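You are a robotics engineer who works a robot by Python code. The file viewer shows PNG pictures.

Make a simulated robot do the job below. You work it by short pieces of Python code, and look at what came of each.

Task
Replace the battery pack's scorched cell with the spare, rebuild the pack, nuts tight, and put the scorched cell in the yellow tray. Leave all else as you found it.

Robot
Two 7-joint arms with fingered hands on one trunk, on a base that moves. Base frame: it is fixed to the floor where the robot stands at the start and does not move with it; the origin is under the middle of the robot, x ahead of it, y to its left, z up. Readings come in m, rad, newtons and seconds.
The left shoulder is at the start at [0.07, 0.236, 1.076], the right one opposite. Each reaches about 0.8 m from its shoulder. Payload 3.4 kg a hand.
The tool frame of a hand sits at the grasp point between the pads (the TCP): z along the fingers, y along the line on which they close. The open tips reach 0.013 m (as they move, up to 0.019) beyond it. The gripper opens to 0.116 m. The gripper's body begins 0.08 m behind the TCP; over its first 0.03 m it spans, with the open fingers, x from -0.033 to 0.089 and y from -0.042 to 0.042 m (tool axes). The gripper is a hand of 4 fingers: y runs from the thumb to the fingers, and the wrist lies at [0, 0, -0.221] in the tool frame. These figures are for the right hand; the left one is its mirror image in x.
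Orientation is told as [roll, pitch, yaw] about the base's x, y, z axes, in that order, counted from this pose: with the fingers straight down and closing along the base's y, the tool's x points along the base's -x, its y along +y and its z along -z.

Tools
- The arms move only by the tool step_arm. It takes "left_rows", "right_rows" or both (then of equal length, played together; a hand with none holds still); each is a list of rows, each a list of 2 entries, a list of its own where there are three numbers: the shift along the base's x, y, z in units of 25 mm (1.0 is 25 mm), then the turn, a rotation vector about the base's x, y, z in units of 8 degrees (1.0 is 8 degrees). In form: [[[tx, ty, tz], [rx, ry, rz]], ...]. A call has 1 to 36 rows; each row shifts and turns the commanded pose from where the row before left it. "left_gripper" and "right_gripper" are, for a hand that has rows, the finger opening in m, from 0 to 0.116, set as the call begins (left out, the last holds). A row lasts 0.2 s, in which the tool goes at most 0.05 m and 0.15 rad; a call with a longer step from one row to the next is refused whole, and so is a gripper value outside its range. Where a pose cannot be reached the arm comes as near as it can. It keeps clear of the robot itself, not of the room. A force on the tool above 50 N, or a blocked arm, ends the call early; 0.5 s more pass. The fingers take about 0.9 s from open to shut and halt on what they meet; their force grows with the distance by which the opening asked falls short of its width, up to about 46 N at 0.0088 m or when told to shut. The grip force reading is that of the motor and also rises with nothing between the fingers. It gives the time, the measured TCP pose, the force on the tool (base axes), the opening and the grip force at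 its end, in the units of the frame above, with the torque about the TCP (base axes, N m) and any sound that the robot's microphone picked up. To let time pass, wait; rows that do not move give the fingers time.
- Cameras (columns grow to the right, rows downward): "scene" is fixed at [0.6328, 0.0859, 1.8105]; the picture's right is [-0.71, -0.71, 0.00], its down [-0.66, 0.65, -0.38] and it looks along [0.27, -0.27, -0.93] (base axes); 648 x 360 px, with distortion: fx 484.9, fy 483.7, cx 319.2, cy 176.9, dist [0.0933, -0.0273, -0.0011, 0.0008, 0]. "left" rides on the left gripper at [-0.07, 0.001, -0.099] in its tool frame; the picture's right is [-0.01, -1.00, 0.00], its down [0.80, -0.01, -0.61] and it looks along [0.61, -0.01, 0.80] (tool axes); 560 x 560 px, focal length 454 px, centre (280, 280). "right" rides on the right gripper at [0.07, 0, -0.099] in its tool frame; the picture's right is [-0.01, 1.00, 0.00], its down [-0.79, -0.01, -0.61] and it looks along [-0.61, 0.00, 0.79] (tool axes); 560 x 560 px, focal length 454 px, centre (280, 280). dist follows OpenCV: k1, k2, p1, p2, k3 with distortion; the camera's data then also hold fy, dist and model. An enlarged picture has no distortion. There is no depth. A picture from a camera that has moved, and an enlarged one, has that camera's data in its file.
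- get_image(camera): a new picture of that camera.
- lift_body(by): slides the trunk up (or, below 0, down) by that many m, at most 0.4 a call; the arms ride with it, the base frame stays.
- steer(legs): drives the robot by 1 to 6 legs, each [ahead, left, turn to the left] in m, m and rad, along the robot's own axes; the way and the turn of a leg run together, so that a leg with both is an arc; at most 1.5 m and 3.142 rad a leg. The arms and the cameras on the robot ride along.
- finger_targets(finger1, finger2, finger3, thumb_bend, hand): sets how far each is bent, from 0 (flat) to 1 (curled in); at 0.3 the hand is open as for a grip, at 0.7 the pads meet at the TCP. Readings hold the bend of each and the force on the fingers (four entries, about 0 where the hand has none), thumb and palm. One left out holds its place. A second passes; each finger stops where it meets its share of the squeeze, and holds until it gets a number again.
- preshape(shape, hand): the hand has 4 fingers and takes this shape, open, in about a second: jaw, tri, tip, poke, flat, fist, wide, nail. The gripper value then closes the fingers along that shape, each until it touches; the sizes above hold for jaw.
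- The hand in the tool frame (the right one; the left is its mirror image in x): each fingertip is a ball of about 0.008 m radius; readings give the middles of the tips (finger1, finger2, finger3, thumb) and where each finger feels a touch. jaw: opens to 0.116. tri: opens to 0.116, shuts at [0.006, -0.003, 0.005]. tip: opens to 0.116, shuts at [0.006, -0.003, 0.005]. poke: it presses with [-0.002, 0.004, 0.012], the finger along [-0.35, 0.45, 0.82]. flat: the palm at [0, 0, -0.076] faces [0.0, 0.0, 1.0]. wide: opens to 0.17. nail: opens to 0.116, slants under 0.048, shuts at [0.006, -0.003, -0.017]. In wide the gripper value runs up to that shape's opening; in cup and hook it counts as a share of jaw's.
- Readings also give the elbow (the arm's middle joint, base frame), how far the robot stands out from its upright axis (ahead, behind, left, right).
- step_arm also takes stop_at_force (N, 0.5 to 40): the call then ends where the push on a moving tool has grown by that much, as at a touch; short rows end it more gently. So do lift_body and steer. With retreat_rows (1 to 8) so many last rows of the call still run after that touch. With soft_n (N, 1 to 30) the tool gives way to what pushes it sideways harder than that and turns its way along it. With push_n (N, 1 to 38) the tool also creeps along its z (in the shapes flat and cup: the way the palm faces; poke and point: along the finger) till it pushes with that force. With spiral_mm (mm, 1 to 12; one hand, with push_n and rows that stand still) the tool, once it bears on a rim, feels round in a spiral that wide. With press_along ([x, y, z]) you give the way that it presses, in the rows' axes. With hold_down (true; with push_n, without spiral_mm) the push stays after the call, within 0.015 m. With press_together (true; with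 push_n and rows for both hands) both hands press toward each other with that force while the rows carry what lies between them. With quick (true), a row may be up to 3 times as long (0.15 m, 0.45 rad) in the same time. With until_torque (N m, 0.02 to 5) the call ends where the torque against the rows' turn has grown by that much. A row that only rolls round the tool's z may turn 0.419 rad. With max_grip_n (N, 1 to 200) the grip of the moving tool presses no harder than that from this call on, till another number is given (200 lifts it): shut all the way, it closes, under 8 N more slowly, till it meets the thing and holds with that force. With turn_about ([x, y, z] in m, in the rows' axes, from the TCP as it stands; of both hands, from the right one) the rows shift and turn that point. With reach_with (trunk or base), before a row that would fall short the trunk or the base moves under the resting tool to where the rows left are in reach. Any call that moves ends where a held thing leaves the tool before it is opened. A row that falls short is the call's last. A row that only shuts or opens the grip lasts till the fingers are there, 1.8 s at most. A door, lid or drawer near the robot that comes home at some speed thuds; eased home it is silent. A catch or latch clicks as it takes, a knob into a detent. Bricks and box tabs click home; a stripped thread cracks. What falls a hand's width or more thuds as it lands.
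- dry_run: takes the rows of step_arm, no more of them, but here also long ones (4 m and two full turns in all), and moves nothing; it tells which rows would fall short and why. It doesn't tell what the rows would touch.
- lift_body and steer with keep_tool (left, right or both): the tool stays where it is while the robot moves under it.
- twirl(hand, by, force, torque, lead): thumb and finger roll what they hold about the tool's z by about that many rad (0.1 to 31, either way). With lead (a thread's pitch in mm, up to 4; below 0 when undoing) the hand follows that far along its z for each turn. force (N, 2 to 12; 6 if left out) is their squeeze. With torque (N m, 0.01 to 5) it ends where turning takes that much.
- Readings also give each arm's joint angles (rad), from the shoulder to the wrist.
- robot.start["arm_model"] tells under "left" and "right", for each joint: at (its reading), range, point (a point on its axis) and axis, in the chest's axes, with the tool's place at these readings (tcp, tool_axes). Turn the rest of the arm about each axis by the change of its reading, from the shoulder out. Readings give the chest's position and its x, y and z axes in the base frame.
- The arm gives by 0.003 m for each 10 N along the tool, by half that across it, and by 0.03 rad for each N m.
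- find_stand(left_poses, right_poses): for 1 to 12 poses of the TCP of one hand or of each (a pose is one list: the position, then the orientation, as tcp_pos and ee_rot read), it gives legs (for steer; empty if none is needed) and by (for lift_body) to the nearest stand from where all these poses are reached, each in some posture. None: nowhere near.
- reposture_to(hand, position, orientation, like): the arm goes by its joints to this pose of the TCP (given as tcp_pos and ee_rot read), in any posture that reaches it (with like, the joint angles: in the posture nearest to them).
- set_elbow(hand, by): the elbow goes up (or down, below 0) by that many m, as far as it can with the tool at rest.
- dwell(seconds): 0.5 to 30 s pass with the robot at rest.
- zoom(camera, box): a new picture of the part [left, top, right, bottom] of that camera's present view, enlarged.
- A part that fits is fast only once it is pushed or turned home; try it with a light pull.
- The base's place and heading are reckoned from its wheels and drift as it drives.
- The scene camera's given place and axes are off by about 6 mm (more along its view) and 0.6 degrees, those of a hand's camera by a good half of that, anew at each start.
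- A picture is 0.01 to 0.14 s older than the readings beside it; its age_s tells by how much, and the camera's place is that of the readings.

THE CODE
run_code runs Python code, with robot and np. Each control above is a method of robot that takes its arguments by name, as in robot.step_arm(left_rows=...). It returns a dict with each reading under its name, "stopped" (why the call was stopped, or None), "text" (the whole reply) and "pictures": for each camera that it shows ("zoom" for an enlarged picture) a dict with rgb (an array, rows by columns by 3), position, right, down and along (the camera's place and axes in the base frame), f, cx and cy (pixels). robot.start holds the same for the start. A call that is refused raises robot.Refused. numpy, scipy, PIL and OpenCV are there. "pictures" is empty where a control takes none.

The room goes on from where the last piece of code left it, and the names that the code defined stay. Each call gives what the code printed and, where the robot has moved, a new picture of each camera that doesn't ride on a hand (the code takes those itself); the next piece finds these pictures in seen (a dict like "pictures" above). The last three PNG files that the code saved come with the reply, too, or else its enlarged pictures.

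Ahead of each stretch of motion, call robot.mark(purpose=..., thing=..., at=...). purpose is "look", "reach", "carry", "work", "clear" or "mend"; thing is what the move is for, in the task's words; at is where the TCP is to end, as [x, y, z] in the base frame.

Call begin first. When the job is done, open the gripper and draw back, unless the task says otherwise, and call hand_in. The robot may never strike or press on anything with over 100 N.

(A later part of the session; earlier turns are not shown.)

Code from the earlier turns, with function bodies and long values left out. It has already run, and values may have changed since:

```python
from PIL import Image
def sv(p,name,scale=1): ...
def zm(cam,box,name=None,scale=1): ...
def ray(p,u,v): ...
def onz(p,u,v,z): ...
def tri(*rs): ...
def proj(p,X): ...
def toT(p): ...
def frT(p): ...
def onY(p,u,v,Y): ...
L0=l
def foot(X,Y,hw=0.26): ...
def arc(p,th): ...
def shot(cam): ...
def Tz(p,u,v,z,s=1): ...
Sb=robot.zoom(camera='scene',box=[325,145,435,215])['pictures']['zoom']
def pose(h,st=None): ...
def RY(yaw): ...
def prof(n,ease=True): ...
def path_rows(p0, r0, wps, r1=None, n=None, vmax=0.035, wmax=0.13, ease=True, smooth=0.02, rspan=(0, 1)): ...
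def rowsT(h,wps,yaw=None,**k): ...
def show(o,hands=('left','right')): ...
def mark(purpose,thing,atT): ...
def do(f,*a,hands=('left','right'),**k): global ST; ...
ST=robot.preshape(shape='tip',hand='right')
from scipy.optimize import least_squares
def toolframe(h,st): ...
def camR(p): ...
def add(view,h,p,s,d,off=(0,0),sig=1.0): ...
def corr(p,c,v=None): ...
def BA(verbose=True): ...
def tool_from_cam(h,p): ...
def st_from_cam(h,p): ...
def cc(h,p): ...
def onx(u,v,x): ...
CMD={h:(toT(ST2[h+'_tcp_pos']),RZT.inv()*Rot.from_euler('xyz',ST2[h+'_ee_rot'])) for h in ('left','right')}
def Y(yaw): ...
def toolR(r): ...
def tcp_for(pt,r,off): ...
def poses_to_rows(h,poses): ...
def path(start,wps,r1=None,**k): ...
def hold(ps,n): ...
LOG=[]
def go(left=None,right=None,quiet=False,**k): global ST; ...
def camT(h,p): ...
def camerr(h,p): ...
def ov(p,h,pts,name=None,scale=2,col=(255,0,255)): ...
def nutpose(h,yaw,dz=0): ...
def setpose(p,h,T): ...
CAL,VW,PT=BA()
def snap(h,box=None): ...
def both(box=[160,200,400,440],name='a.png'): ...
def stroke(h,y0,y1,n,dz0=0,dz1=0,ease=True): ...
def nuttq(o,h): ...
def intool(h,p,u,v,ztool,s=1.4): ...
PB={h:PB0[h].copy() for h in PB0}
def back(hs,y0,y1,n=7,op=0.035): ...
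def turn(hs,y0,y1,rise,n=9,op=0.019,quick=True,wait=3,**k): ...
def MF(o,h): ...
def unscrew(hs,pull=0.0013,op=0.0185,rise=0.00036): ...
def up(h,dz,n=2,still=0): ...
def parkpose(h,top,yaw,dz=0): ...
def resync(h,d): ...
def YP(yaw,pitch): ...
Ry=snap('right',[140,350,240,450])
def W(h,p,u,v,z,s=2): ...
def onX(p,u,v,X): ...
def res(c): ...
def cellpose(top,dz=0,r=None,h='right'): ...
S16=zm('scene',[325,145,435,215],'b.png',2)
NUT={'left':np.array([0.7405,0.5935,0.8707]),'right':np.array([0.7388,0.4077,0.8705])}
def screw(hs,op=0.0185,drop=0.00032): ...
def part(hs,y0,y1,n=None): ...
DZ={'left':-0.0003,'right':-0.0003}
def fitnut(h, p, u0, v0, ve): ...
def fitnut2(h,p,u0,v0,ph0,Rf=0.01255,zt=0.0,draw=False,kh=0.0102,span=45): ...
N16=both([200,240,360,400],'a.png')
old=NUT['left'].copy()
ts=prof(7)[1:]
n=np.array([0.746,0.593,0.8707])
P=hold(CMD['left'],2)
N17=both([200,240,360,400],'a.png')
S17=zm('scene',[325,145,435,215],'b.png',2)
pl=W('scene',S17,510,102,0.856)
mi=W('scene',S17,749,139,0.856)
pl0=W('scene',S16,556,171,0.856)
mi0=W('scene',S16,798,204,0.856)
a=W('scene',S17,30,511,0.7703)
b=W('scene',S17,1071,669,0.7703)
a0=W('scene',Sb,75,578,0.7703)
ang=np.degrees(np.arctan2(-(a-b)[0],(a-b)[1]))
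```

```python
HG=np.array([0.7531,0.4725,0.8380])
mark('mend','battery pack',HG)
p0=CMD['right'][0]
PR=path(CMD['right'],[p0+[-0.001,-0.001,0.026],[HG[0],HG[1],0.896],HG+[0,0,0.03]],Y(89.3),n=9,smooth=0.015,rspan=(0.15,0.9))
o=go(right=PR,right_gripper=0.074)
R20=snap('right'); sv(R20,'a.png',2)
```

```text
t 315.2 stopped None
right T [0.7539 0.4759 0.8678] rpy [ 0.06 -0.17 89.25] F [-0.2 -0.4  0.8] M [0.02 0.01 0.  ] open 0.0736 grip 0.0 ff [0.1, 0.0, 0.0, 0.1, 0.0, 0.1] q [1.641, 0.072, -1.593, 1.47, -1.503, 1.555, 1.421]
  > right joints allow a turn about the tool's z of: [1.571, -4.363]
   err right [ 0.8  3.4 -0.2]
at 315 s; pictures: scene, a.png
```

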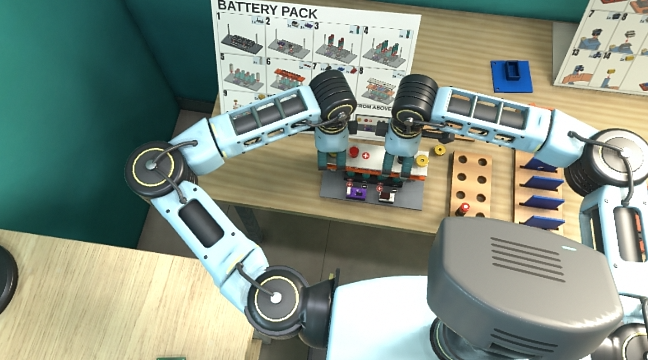

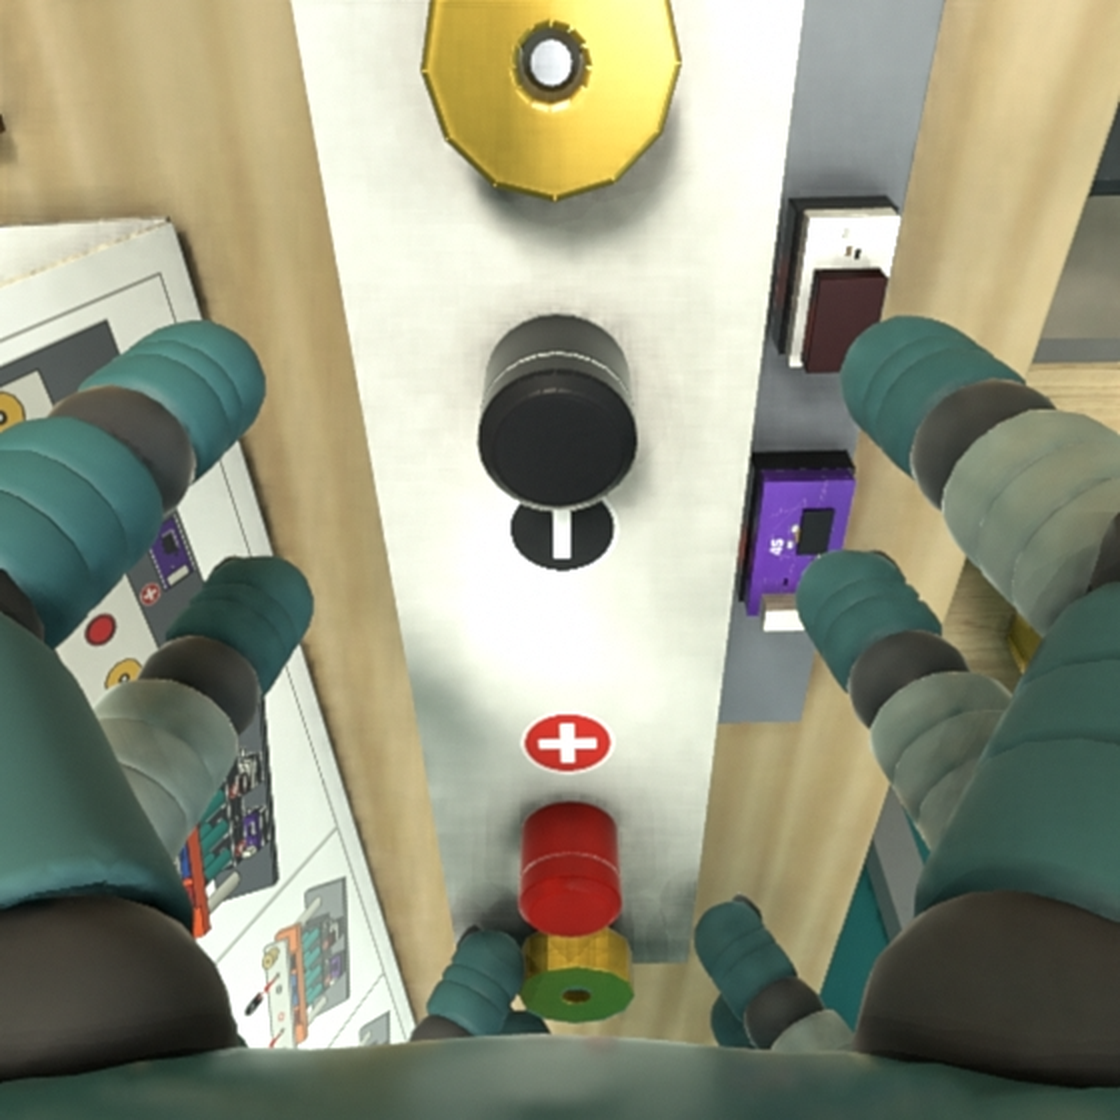

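```python
m=W('right',R20,562,534,0.856); p_=W('right',R20,567,742,0.856); print(m,p_)
HG[0]=m[0]-0.0006-0.0001
yawp=90+np.degrees(np.arctan2(-(p_-m)[0],(p_-m)[1])); print(yawp)
o=go(right=path(CMD['right'],[HG+[0,0,0.015],HG],Y(89.3),n=4),quiet=True)
o=go(right=hold(CMD['right'],4),right_gripper=0.046,max_grip_n=20); print(MF(o,'right'))
HG2=HG+[-0.0138,-0.0117,0]
mark('mend','battery pack',HG2)
NUT['left']=np.array([0.7417,0.5940,0.8707])
PR=path(CMD['right'],[HG2],None,n=6)
PL=hold(CMD['left'],2)+path(CMD['left'],[nutpose('left',100,-0.0013)[0]],None,n=4)
o=go(PL,PR)
N18=snap('left',[200,240,360,400]); sv(N18,'a.png',1.4); S18=zm('scene',[325,145,435,215],'b.png',2)
```

```text
[0.7521 0.4837 0.856 ] [0.752  0.5316 0.856 ]
90.09825052981596
t 317.8 stopped None
right T [0.7525 0.4741 0.8377] rpy [ 0.06 -0.23 89.37] F [ 1.8  0.4 -0.7] M [ 0.02 -0.01  0.04] open 0.0508 grip 19.8 ff [16.2, 16.3, 16.6, 0.0, 18.1, 0.0] q [1.595, 0.079, -1.635, 1.485, -1.543, 1.506, 1.429]
  > right_touch: [[0.0185, 0.0282, 0.0044], [-0.0191, 0.0278, 0.0049], [-0.0181, -0.0281, 0.0033], [0.0188, -0.0279, 0.0029]]
  > right joints allow a turn about the tool's z of: [1.571, -4.363]
   err right [ 1.1  1.6 -0.3]
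[ 1.228   0.1565 -0.05  ]
t 320.0 stopped None
left T [0.7384 0.6116 0.8706] rpy [ -0.11  -0.06 100.37] F [-1.1  0.4  0.6] M [-0.01 -0.04  0.01] open 0.0382 grip 0.0 ff [0.0, 0.0, 0.1, 0.1, 0.0, 0.0] q [1.592, 1.021, -1.532, 2.087, -1.541, 1.614, 1.236]
right T [0.7404 0.4633 0.8386] rpy [ 0.   -0.29 88.62] F [ 7.1  7.1 -0.1] M [ 0.03 -0.03 -0.31] open 0.0509 grip 20.4 ff [16.4, 15.3, 19.8, 0.0, 18.7, 0.0] q [1.599, 0.131, -1.637, 1.583, -1.548, 1.499, 1.487]
  > right_touch: [[0.0186, 0.027, 0.0037], [-0.0183, 0.0269, 0.0039], [-0.0191, -0.0285, 0.0042], [0.0191, -0.0292, 0.0046]]
  > left joints allow a turn about the tool's z of: [4.189, -1.745]
  > right joints allow a turn about the tool's z of: [1.571, -4.363]
   err left [ 0.  -1.2  1.4]
   err right [2.8 2.5 0.6]
at 320 s; pictures: scene, a.png, b.png
```

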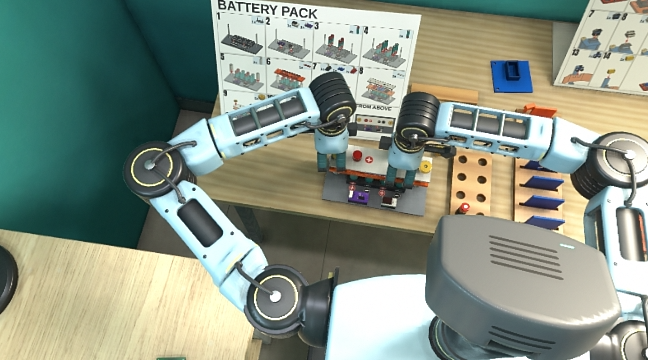

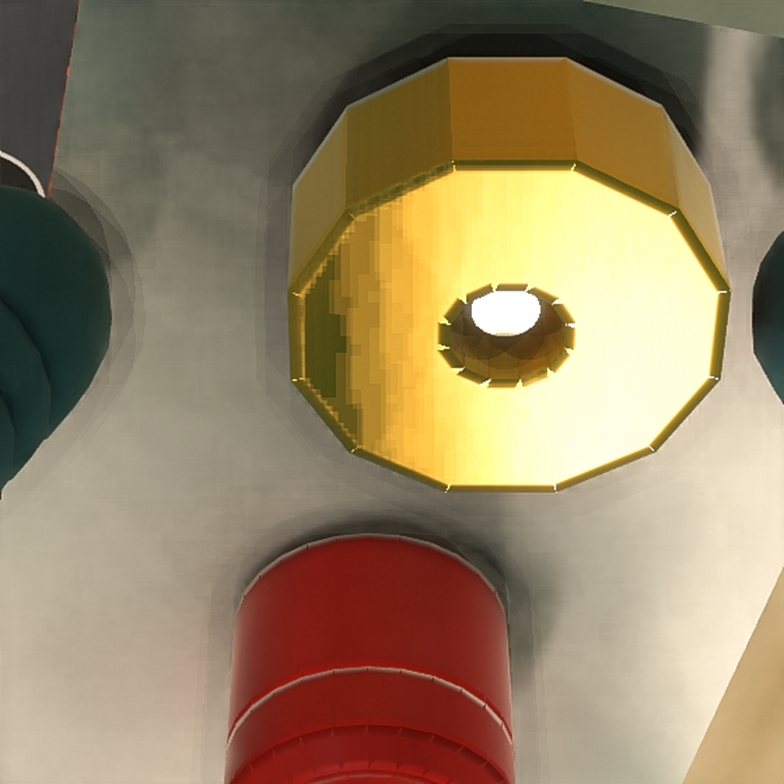

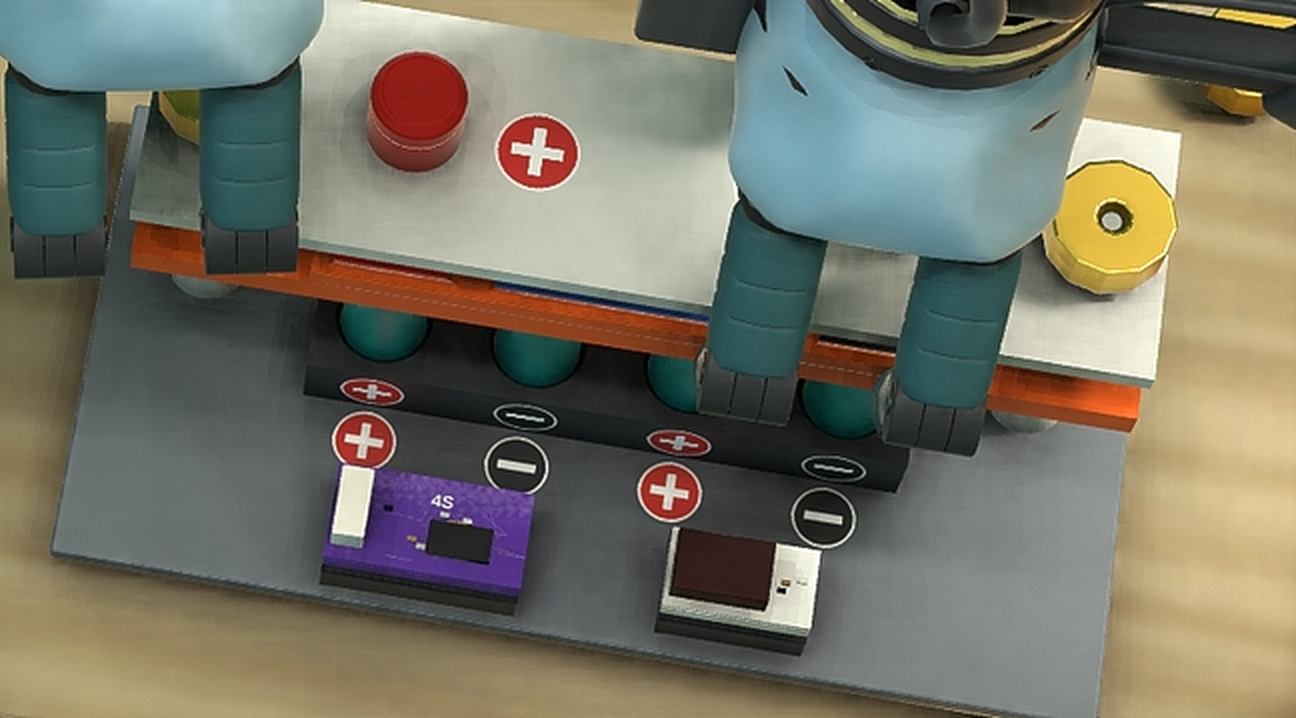

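```python
print(fitnut2('left',N18,507,335,0))
c=intool('left',N18,507,335,0.0006); print(c)
t_,r_=CMD['left']; n=t_+toolR(r_)@c; print(n)
NUT['left']=np.array([n[0],n[1],0.8707]); DZ['left']=-0.0018
mark('work','left nut',nutpose('left',75)[0])
PL=path(CMD['left'],[nutpose('left',100,DZ['left'])[0]],None,n=3)
PR=path(CMD['right'],[CMD['right'][0]+[0.0022,0.0020,0]],Y(88.6),n=3)
o=go(PL,PR)
o=go(hold(CMD['left'],4),left_gripper=0.0,max_grip_n=36); print(MF(o,'left'))
N19=snap('left',[200,240,360,400]); sv(N19,'a.png',1.4)
```

```text
z -1.39 phase 29.9 depth 2.338 lat 0.00
[ 0.0175 -0.0042  0.0006]
[0.7456 0.5962 0.8686]
t 321.3 stopped None
left T [0.7418 0.6143 0.8695] rpy [ -0.11  -0.06 100.37] F [-0.6  0.3  0.3] M [-0.01  0.01 -0.01] open 0.0382 grip 0.0 ff [0.0, 0.1, 0.0, 0.1, 0.1, 0.0] q [1.59, 1.021, -1.532, 2.07, -1.543, 1.613, 1.216]
right T [0.7421 0.4643 0.838 ] rpy [-0.17 -0.34 88.22] F [ 2.8 -0.3  0.7] M [ 0.05 -0.04 -0.13] open 0.0509 grip 19.9 ff [16.4, 17.0, 18.1, 0.0, 18.8, 0.0] q [1.597, 0.122, -1.637, 1.571, -1.548, 1.501, 1.491]
  > right_touch: [[0.0189, 0.0264, 0.0045], [-0.0193, 0.027, 0.0046], [-0.019, -0.0284, 0.0055], [0.0185, -0.0288, 0.004]]
  > left joints allow a turn about the tool's z of: [4.189, -1.745]
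  > right joints allow a turn about the tool's z of: [1.571, -4.363]
   err left [-0.5 -0.6  0.8]
   err right [2.3 1.5 0. ]
t 327.1 stopped None
left T [0.7405 0.6142 0.8691] rpy [ -0.11  -0.17 100.37] F [-2.2 -0.8 -2.1] M [ 0.    0.02 -0.02] open 0.0061 grip 35.6 ff [0.0, 32.9, 30.9, 0.1, 0.0, 0.0] q [1.587, 1.018, -1.534, 2.063, -1.545, 1.611, 1.213]
  > left_touch: [-, [0.0183, 0.0128, 0.0047], [0.0186, -0.012, 0.0044], -]
  > left joints allow a turn about the tool's z of: [4.189, -1.745]
   err left [-1.8 -0.7  0.4]
[-1.4341 -0.3033 -0.7   ]
at 328 s; pictures: scene, a.png
```

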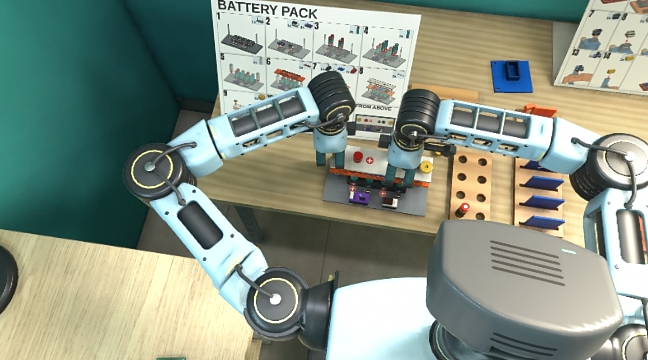

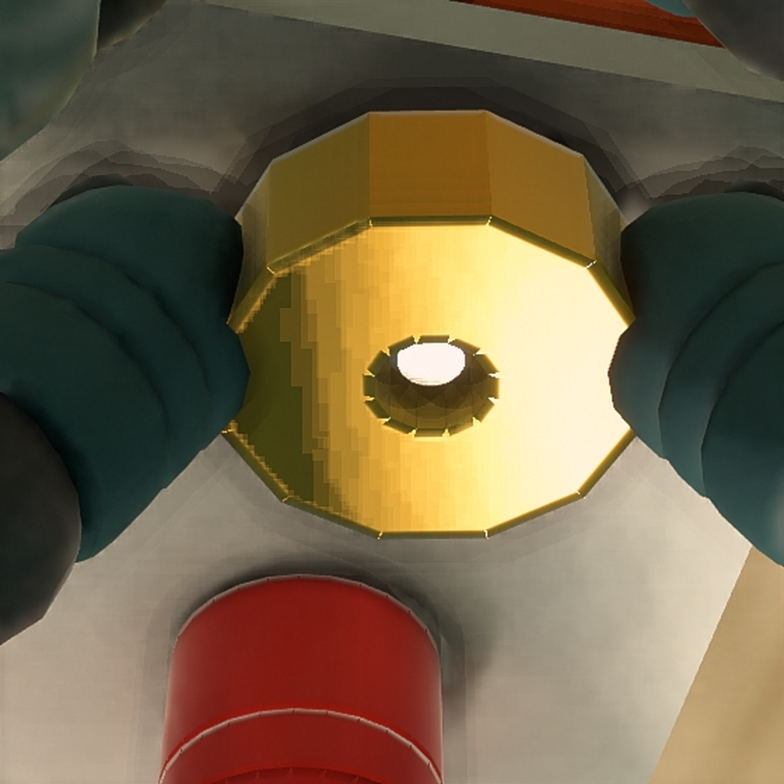

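```python
T=part(['left'],100,84)
N20=snap('left',[200,240,360,400]); print(fitnut2('left',N20,431,385,25))
if T['left']<0.29:
    T=part(['left'],84,70)
N21=snap('left',[200,240,360,400]); print(fitnut2('left',N21,431,385,23))
Image.fromarray(np.hstack([N20['rgb'],N21['rgb']])).resize((1568,784),Image.LANCZOS).save('a.png'); show(ST)
```

```text
330.7 left 84 F [-2.2 -1.5 -2.9] tq 0.239 ff [0.0, 34.8, 32.1, 0.0] []
z -1.97 phase 23.9 depth 2.331 lat 0.01
333.6 left 70 F [-1.3  0.1 -3. ] tq 0.244 ff [0.0, 33.9, 33.0, 0.1] []
z -1.87 phase 23.9 depth 2.292 lat 0.00
t 333.6 stopped None
left T [0.7503 0.6141 0.8701] rpy [ 0.23  0.   70.63] F [-1.3  0.1 -3. ] M [0.06 0.   0.22] open 0.0072 grip 35.9 ff [0.0, 33.9, 33.0, 0.1, 0.1, 0.0] q [1.569, 0.991, -1.517, 2.016, -1.548, 1.623, 0.674]
right T [0.7379 0.467  0.8467] rpy [ 0.86 -0.46 88.74] F [-0.8  3.4 20.9] M [0.04 0.53 0.07] open 0.0545 grip 20.0 ff [0.0, 0.0, 0.1, 0.1, 0.0, 0.0] q [1.602, 0.119, -1.623, 1.555, -1.524, 1.517, 1.47]
  > left_touch: [-, [0.0184, 0.0133, 0.0038], [0.0186, -0.0113, 0.0039], -]
  > left joints allow a turn about the tool's z of: [3.665, -2.269]
at 334 s; pictures: scene, a.png
```

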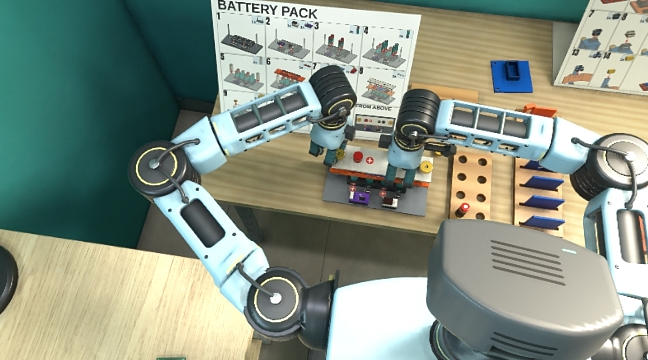

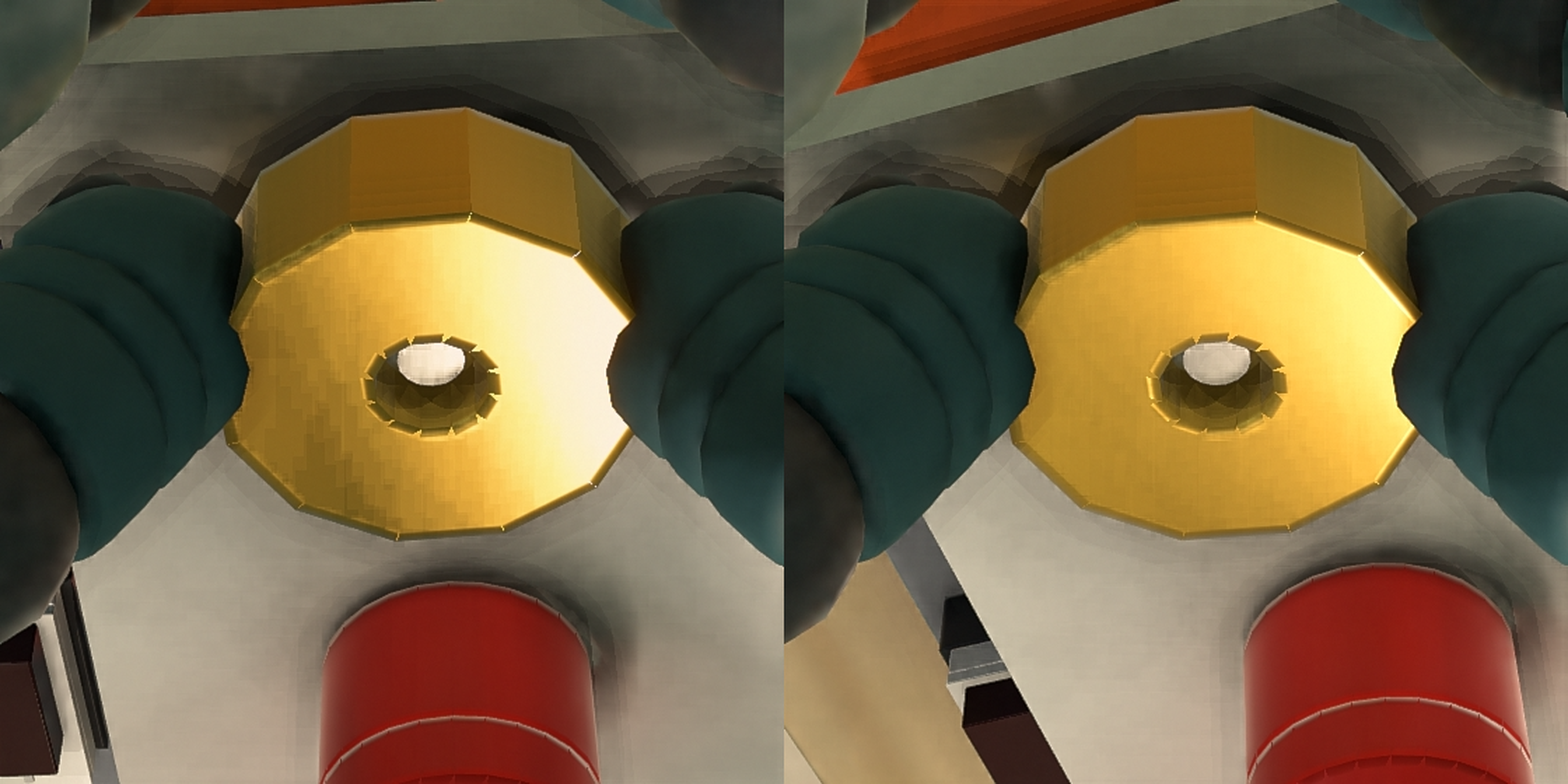

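```python
print(ST['text'])
for o_ in LOG[-5:]: print(o_['clock'],toT(o_['right_tcp_pos']),toT(o_['right_wrist_force']),o_['right_finger forces'],o_['right_opening'],o_['right_fingertips'],o_['chest position'],o_['chest axes'])
sv(shot('right'),'a.png',2); zm('scene',[365,150,435,205],'b.png',2)
```

```text
clock: 333.6
left_tcp_pos: [0.9383, -0.2444, 0.8701]
left_ee_rot: [0.004, 0.0, 0.292]
left_wrist_force: [-0.7, 1.1, -3.0]
left_moment: [0.04, -0.05, 0.22]
left_opening: 0.0072
left_grasp_force: 35.9
left_shape: tip
left_bend: [0.67, 0.64, 0.64, 0.78]
left_finger forces: [0.0, 33.9, 33.0, 0.1, 0.1, 0.0]
left_fingertips: [[-0.0191, 0.0103, 0.0073], [0.0194, 0.0167, 0.0036], [0.0196, -0.0168, 0.0043], [-0.0187, -0.0023, 0.0009]]
left_touch: [-, [0.0184, 0.0133, 0.0038], [0.0186, -0.0113, 0.0039], -]
left_joint angles: [1.569, 0.991, -1.517, 2.016, -1.548, 1.623, 0.674]
left_elbow: [1.0238, 0.0432, 1.0771]
right_tcp_pos: [0.8121, -0.3211, 0.8467]
right_ee_rot: [0.015, -0.008, 0.608]
right_wrist_force: [2.3, 2.7, 20.9]
right_moment: [0.45, 0.28, 0.07]
right_opening: 0.0545
right_grasp_force: 20.0
right_shape: tip
right_bend: [0.55, 0.55, 0.5, 0.5]
right_finger forces: [0.0, 0.0, 0.1, 0.1, 0.0, 0.0]
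right_fingertips: [[0.0188, 0.0299, 0.0033], [-0.0195, 0.0302, 0.0032], [-0.0194, -0.0371, 0.0053], [0.0192, -0.0371, 0.004]]
right_joint angles: [1.602, 0.119, -1.623, 1.555, -1.524, 1.517, 1.47]
right_elbow: [0.532, -0.45, 1.0796]
left joints allow a turn about the tool's z of: [3.665, -2.269]
trunk travel left (down, up): [-0.583, 0.357]
robot x, y, heading: [0.5152, -0.0296, -0.927]
stands out: [0.481, 0.263, 0.515, 0.3]
chest position: [0.518, -0.0277, 1.0744]
chest axes: [[0.5992, -0.8006, -0.0008], [0.8006, 0.5992, -0.0014], [0.0016, 0.0002, 1.0]]
320.0 [0.7404 0.4633 0.8386] [ 7.1258  7.0564 -0.1   ] [16.4, 15.3, 19.8, 0.0, 18.7, 0.0] 0.0509 [[0.0189, 0.0321, 0.0033], [-0.019, 0.0321, 0.0042], [-0.019, -0.0341, 0.0037], [0.0197, -0.0337, 0.0037]] [0.5217, -0.0291, 1.0746] [[0.5992, -0.8006, -0.0044], [0.8006, 0.5992, -0.0024], [0.0045, -0.002, 1.0]]
321.3 [0.7421 0.4643 0.838 ] [ 2.8448 -0.3418  0.7   ] [16.4, 17.0, 18.1, 0.0, 18.8, 0.0] 0.0509 [[0.0189, 0.0321, 0.0033], [-0.019, 0.0321, 0.0042], [-0.019, -0.0341, 0.0037], [0.0197, -0.0337, 0.0037]] [0.5201, -0.0307, 1.0741] [[0.5991, -0.8007, -0.0034], [0.8007, 0.5991, -0.0011], [0.003, -0.0021, 1.0]]
327.1 [0.7378 0.4675 0.8467] [-0.4426  4.6545 20.7   ] [0.0, 0.0, 0.0, 0.0, 0.0, 0.0] 0.0545 [[0.0188, 0.0299, 0.0033], [-0.0195, 0.0302, 0.0032], [-0.0194, -0.0371, 0.0053], [0.0192, -0.0371, 0.004]] [0.5182, -0.0272, 1.0744] [[0.5992, -0.8006, -0.0005], [0.8006, 0.5992, -0.0017], [0.0017, 0.0006, 1.0]]
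330.7 [0.7378 0.4672 0.8467] [-0.1867  3.4778 20.3   ] [0.0, 0.0, 0.1, 0.0, 0.0, 0.0] 0.0545 [[0.0188, 0.0299, 0.0033], [-0.0195, 0.0302, 0.0032], [-0.0194, -0.0371, 0.0053], [0.0192, -0.0371, 0.004]] [0.5179, -0.0274, 1.0744] [[0.5992, -0.8006, -0.0005], [0.8006, 0.5992, -0.0015], [0.0015, 0.0005, 1.0]]
333.6 [0.7379 0.467  0.8467] [-0.8264  3.4492 20.9   ] [0.0, 0.0, 0.1, 0.1, 0.0, 0.0] 0.0545 [[0.0188, 0.0299, 0.0033], [-0.0195, 0.0302, 0.0032], [-0.0194, -0.0371, 0.0053], [0.0192, -0.0371, 0.004]] [0.518, -0.0277, 1.0744] [[0.5992, -0.8006, -0.0008], [0.8006, 0.5992, -0.0014], [0.0016, 0.0002, 1.0]]
at 337 s; pictures: a.png, b.png
```

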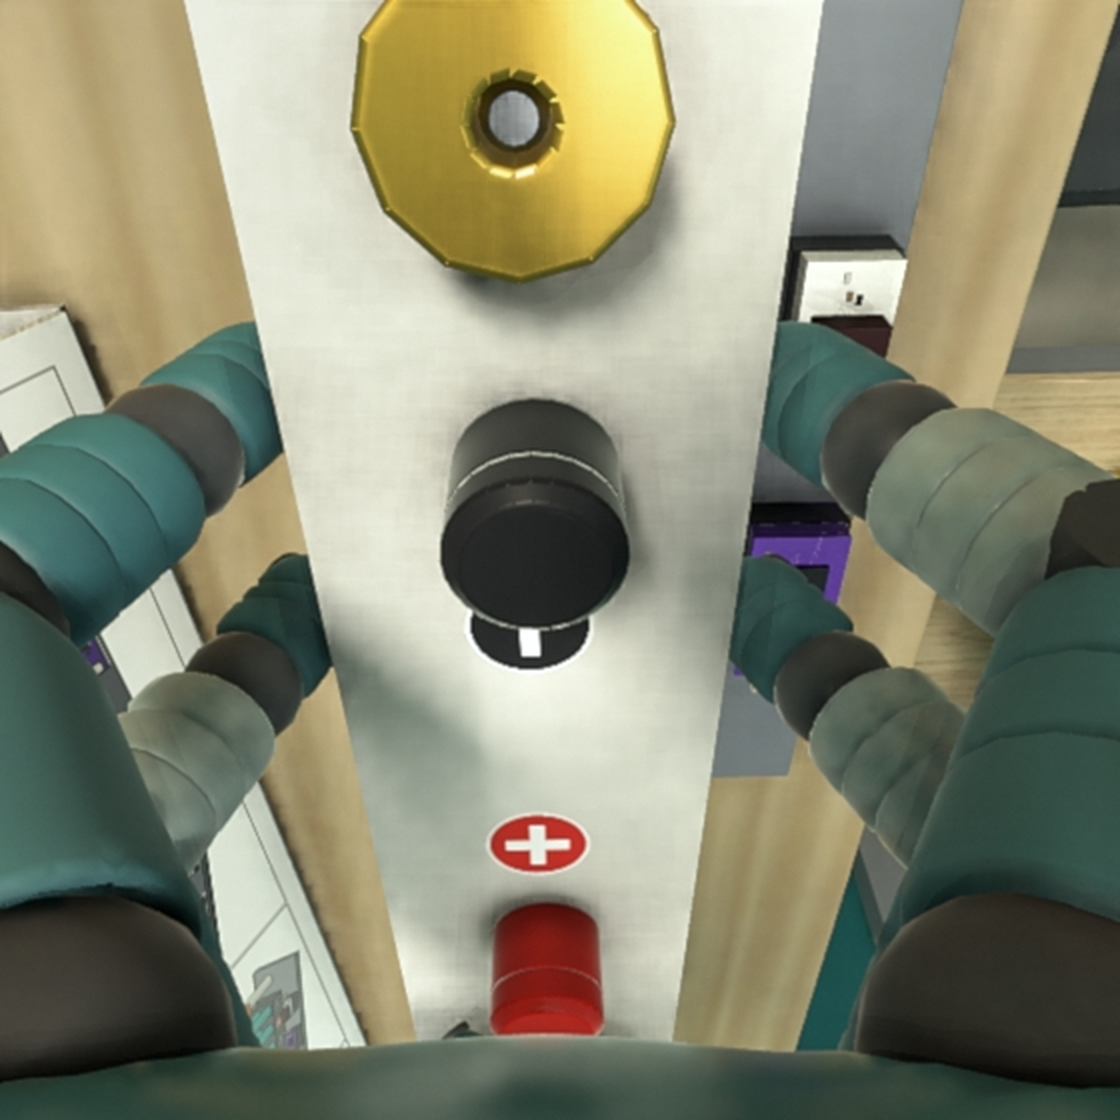

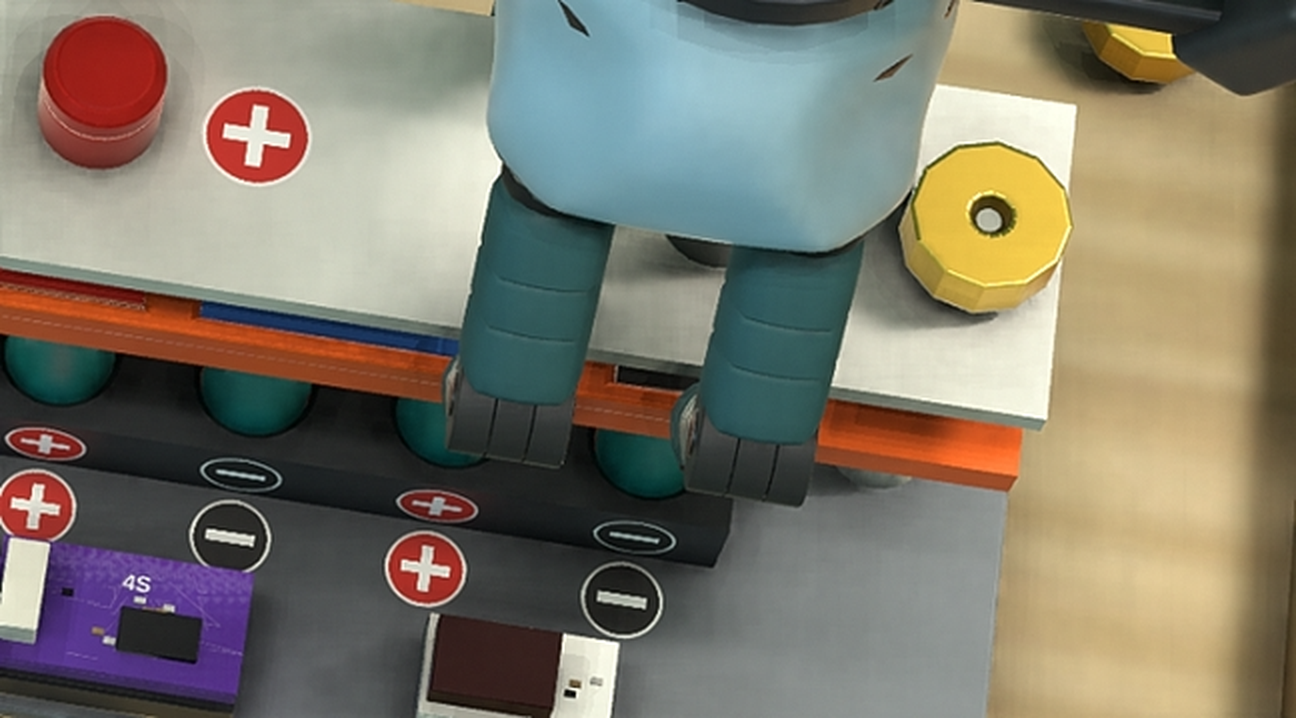

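```python
mark('clear','battery pack',CMD['left'][0]+[0,0,0.035])
pl=CMD['left'][0]; pr_=CMD['right'][0]
PL=hold(CMD['left'],3)+path(CMD['left'],[pl+[0,0,0.036]],None,n=4)
s0=(pr_+[0,0.001,0.006],CMD['right'][1])
PR=hold(s0,3)+path(s0,[pr_+[0,0.001,0.067]],None,n=4)
o=go(PL,PR,left_gripper=0.036,right_gripper=0.076)
E1=both([140,100,420,380],'a.png')
q=cc('right',Ry)
c=W('right',Ry,455,262,0.7605,1.5); print('tray corner',c,'top',onX(q,437/1.5,470/1.5,c[0]-0.002))
for z in (0.795,0.80,0.805,0.81): print(z,W('right',Ry,437,470,z,1.5),W('right',Ry,172,588,z,1.5),W('right',Ry,530,662,z,1.5))
print(W('right',Ry,200,385,0.7605,1.5),W('right',Ry,650,298,0.7605,1.5),'back edge',W('right',Ry,120,500,0.7605,1.5))
```

```text
t 339.5 stopped None
left T [0.7505 0.6136 0.9053] rpy [ 0.23  0.06 70.17] F [-0.2  0.4 -1.4] M [ 0.04 -0.   -0.03] open 0.0368 grip 0.0 ff [0.0, 0.1, 0.0, 0.0, 0.0, 0.1] q [1.637, 0.988, -1.487, 2.009, -1.48, 1.682, 0.668]
right T [0.7386 0.467  0.907 ] rpy [ 0.   -0.23 88.51] F [-0.4  0.8  0.2] M [-0.02 -0.01  0.03] open 0.0747 grip 0.1 ff [0.0, 0.0, 0.0, 0.0, 0.0, 0.0] q [1.695, 0.119, -1.543, 1.557, -1.452, 1.609, 1.478]
  > left joints allow a turn about the tool's z of: [3.665, -2.269]
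  > right joints allow a turn about the tool's z of: [1.571, -4.363]
   err left [-1.5 -0.5  0.6]
   err right [-1.2  3.2  2. ]
tray corner [1.102  0.5619 0.7605] top [1.1    0.5613 0.794 ]
0.795 [1.0972 0.5598 0.795 ] [1.18   0.5584 0.795 ] [1.1829 0.6288 0.795 ]
0.8 [1.0828 0.5519 0.8   ] [1.1632 0.5506 0.8   ] [1.1661 0.6189 0.8   ]
0.805 [1.0683 0.544  0.805 ] [1.1465 0.5427 0.805 ] [1.1492 0.6091 0.805 ]
0.81 [1.0539 0.5361 0.81  ] [1.1297 0.5349 0.81  ] [1.1323 0.5992 0.81  ]
[1.1809 0.5589 0.7605] [1.0966 0.5947 0.7605] back edge [1.2492 0.5782 0.7605]
at 339 s; pictures: scene, a.png
```

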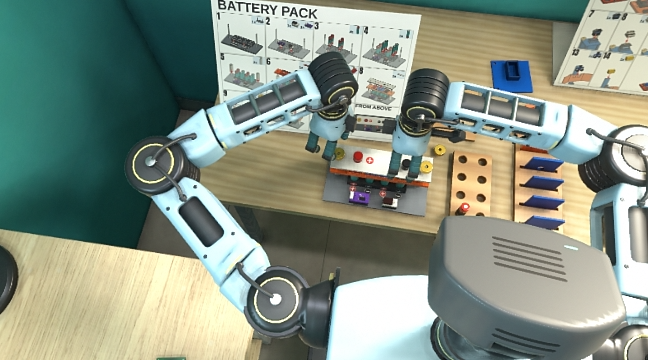

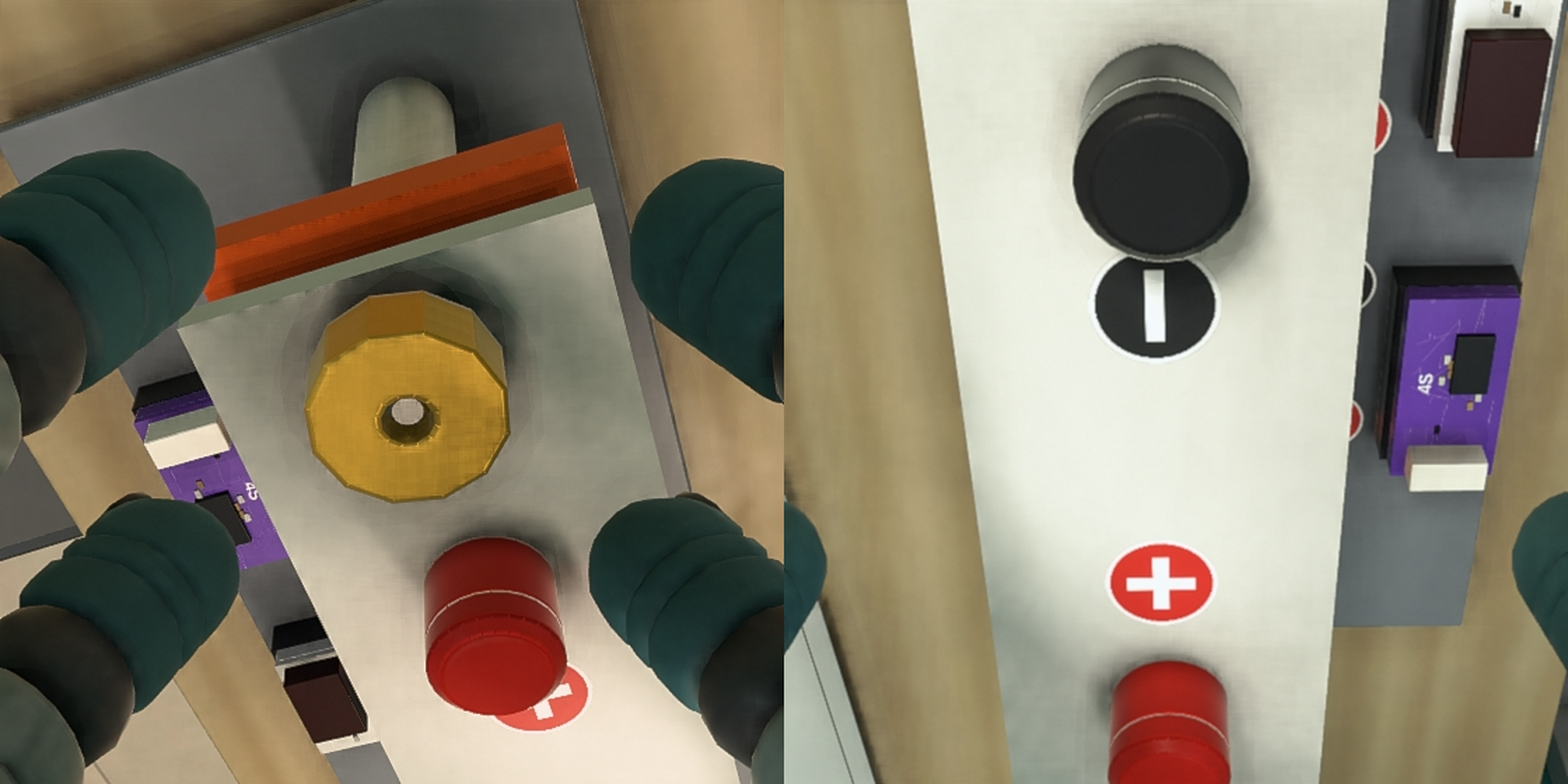

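```python
resync('left',[-0.6,-0.4,0.6]); resync('right',[0,2.2,0.8])
RL=YP(135,45)
BAD=np.array([0.6805,0.3178,0.8255])
def badpose(dz=0,top=None): return (tcp_for((BAD if top is None else top)+[0,0,-0.010+dz],RL,PB['left']),RL)
t=badpose(0.028)
PL=path(CMD['left'],[[0.685,0.46,0.915],[t[0][0],t[0][1],0.90],t[0]],RL,n=18,smooth=0.04,rspan=(0,0.88))
PR=path(CMD['right'],[[0.72,0.40,0.925],[0.66,0.10,0.92]],Y(70),n=16,smooth=0.04)
print(robot.dry_run(left_rows=poses_to_rows('left',PL+[badpose(0),badpose(0.04)]),right_rows=poses_to_rows('right',PR+[PR[-1]]*4))['text'])
q=corr(L0,CAL['left'])
for z in (0.25,0.28,0.31): print(onz(q,300,272,z),onz(q,300,155,z))
```

```text
every row is in reach
left fingertips at the last pose, as now bent (base frame): [[0.636, -0.333, 0.829], [0.632, -0.359, 0.856], [0.683, -0.367, 0.856], [0.687, -0.341, 0.83]]
right fingertips at the last pose, as now bent (base frame): [[0.438, -0.436, 0.916], [0.475, -0.426, 0.915], [0.5, -0.514, 0.916], [0.464, -0.525, 0.915]]
[-0.0672 -0.0016  0.25  ] [0.2154 0.0071 0.25  ]
[-0.045   0.0002  0.28  ] [0.2276 0.0086 0.28  ]
[-0.0229  0.0019  0.31  ] [0.2397 0.01   0.31  ]
at 339 s; pictures: scene
```

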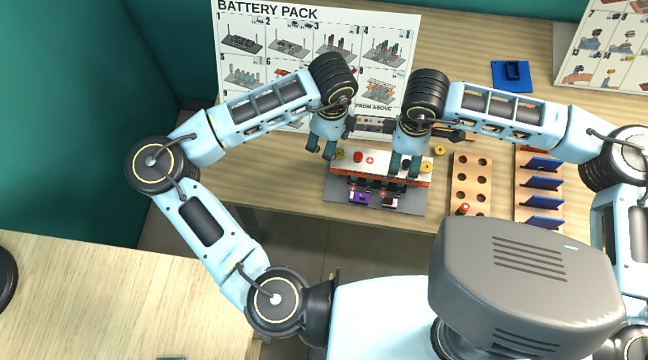

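```python
mark('reach','scorched cell',badpose(0)[0])
o=go(hold(CMD['left'],2)+PL,PR,left_gripper=0.028)
B0=snap('left'); ov(B0,'left',[BAD,BAD*[1,1,0]+[0,0,0.776]],'a.png'); S19=zm('scene',[325,145,435,215],'b.png',2)
```

```text
t 345.0 stopped None
left T [0.6687 0.3279 0.8339] rpy [  0.17  45.03 135.37] F [ 0.6 -0.1  0.3] M [-0.01 -0.02  0.  ] open 0.0295 grip 0.1 ff [0.0, 0.1, 0.1, 0.1, 0.1, 0.2] q [1.258, 0.449, -1.693, 2.379, -2.686, 1.297, 2.817]
right T [0.6603 0.0995 0.9218] rpy [-0.11 -0.23 70.11] F [0.1 0.1 0.8] M [ 0.01  0.   -0.02] open 0.0747 grip 0.1 ff [0.0, 0.0, 0.1, 0.1, 0.0, 0.1] q [1.679, 1.536, -1.419, 2.36, -1.384, 1.745, 1.199]
  > left joints allow a turn about the tool's z of: [3.665, -0.698]
  > right joints allow a turn about the tool's z of: [1.745, -4.189]
   err left [-0.  -1.7  0.6]
   err right [ 0.3 -0.5  1.8]
at 345 s; pictures: scene, a.png, b.png
```

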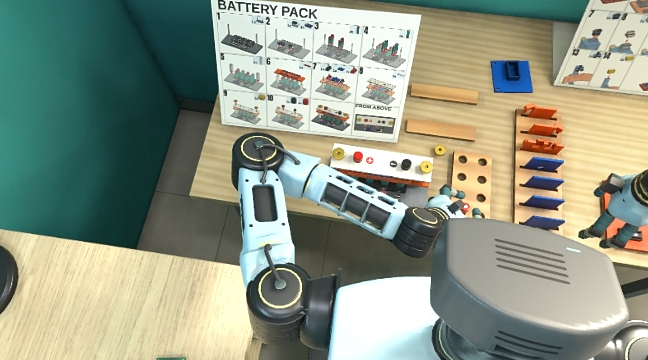

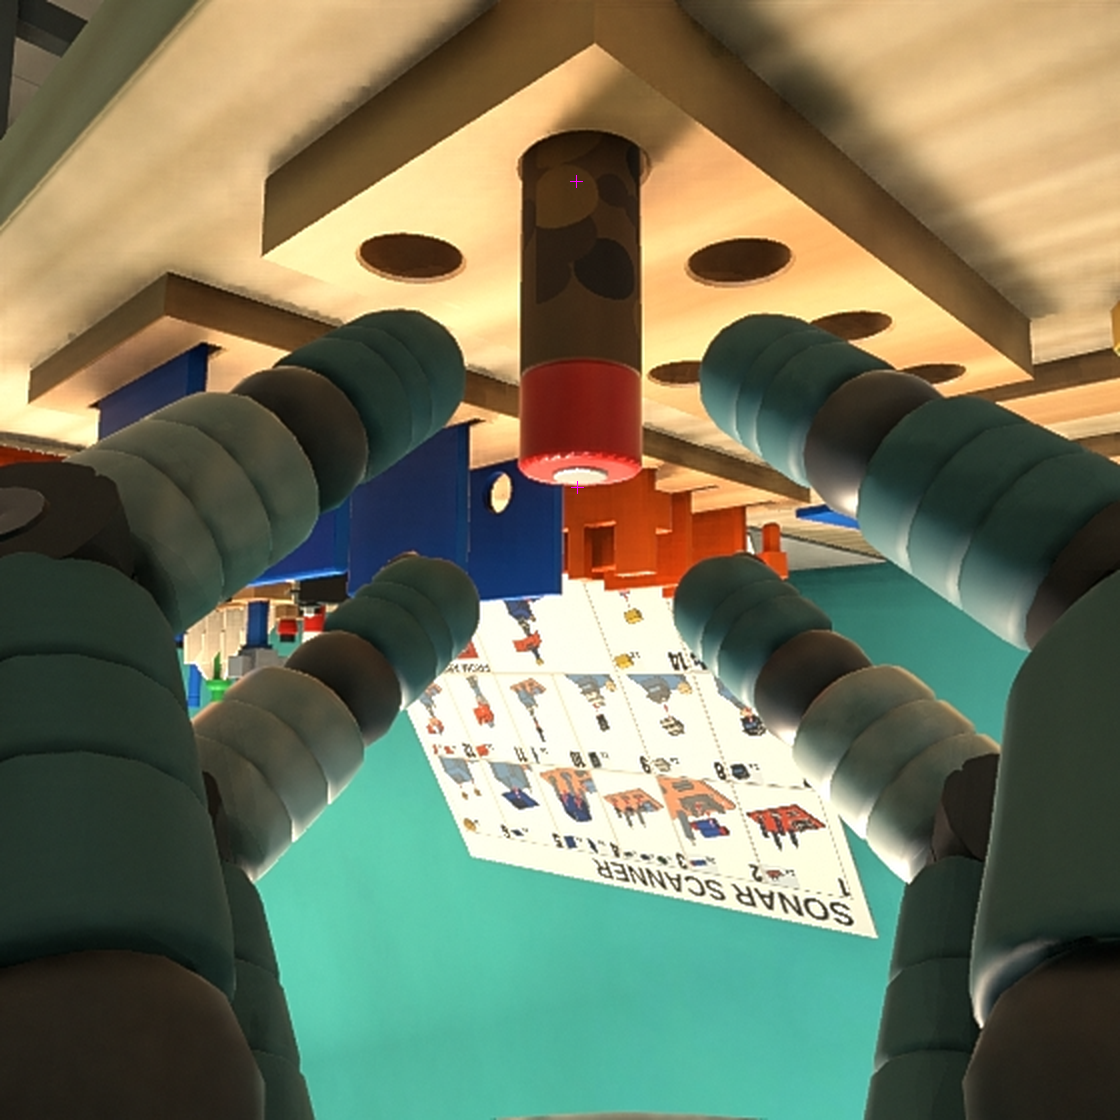

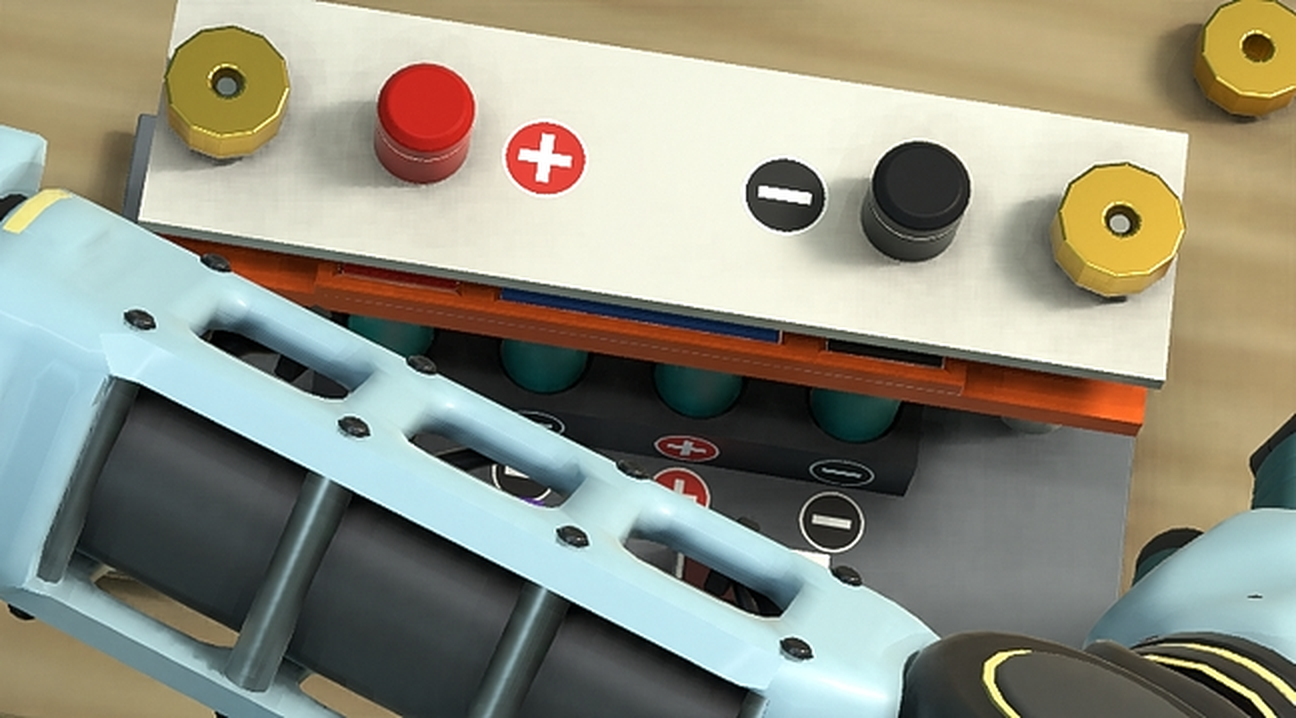

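```python
q=cc('left',B0)
pts=[([0.6808,0.3175,0.776],(584,166)),([0.6801,0.2733,0.776],(412,257)),([0.7250,0.3168,0.776],(740,261)),([0.7692,0.3161,0.776],(845,324)),([0.6805,0.3176,0.8255],(580,476))]
f=lambda d:np.concatenate([proj(q,frT(np.array(X)+d))*2-0.5-uv for X,uv in pts])
s=least_squares(f,np.zeros(3),x_scale=0.001); print(s.x,s.fun.round(1))
BAD=np.array([0.6805,0.3176,0.8255])+s.x
o=go(path(CMD['left'],[badpose(0.016)[0],badpose(0)[0]],None,n=5)); print(MF(o,'left'))
B1=snap('left',[160,140,400,380]); sv(B1,'a.png',1.6); ov(B1,'left',[CMD['left'][0]+toolR(RL)@PB['left']],'a.png',1.6)
zm('scene',[435,185,495,230],'b.png',1.5)
```

```text
[-0.0008  0.0022 -0.0014] [-1.3  0.6 -1.  -0.1 -1.6 -0.7  1.3  1.2  2.5 -0.7]
t 346.4 stopped None
left T [0.6678 0.33   0.805 ] rpy [  0.23  45.09 135.37] F [ 0.8 -0.4 -0.1] M [-0.02  0.   -0.01] open 0.0295 grip 0.1 ff [0.1, 0.0, 0.0, 0.0, 0.1, 0.0] q [1.194, 0.463, -1.752, 2.346, -2.793, 1.253, 2.82]
  > left joints allow a turn about the tool's z of: [3.491, -0.349]
   err left [-0.1 -1.5  1.1]
[ 0.845  -0.3687 -0.1   ]
at 346 s; pictures: scene, a.png, b.png
```

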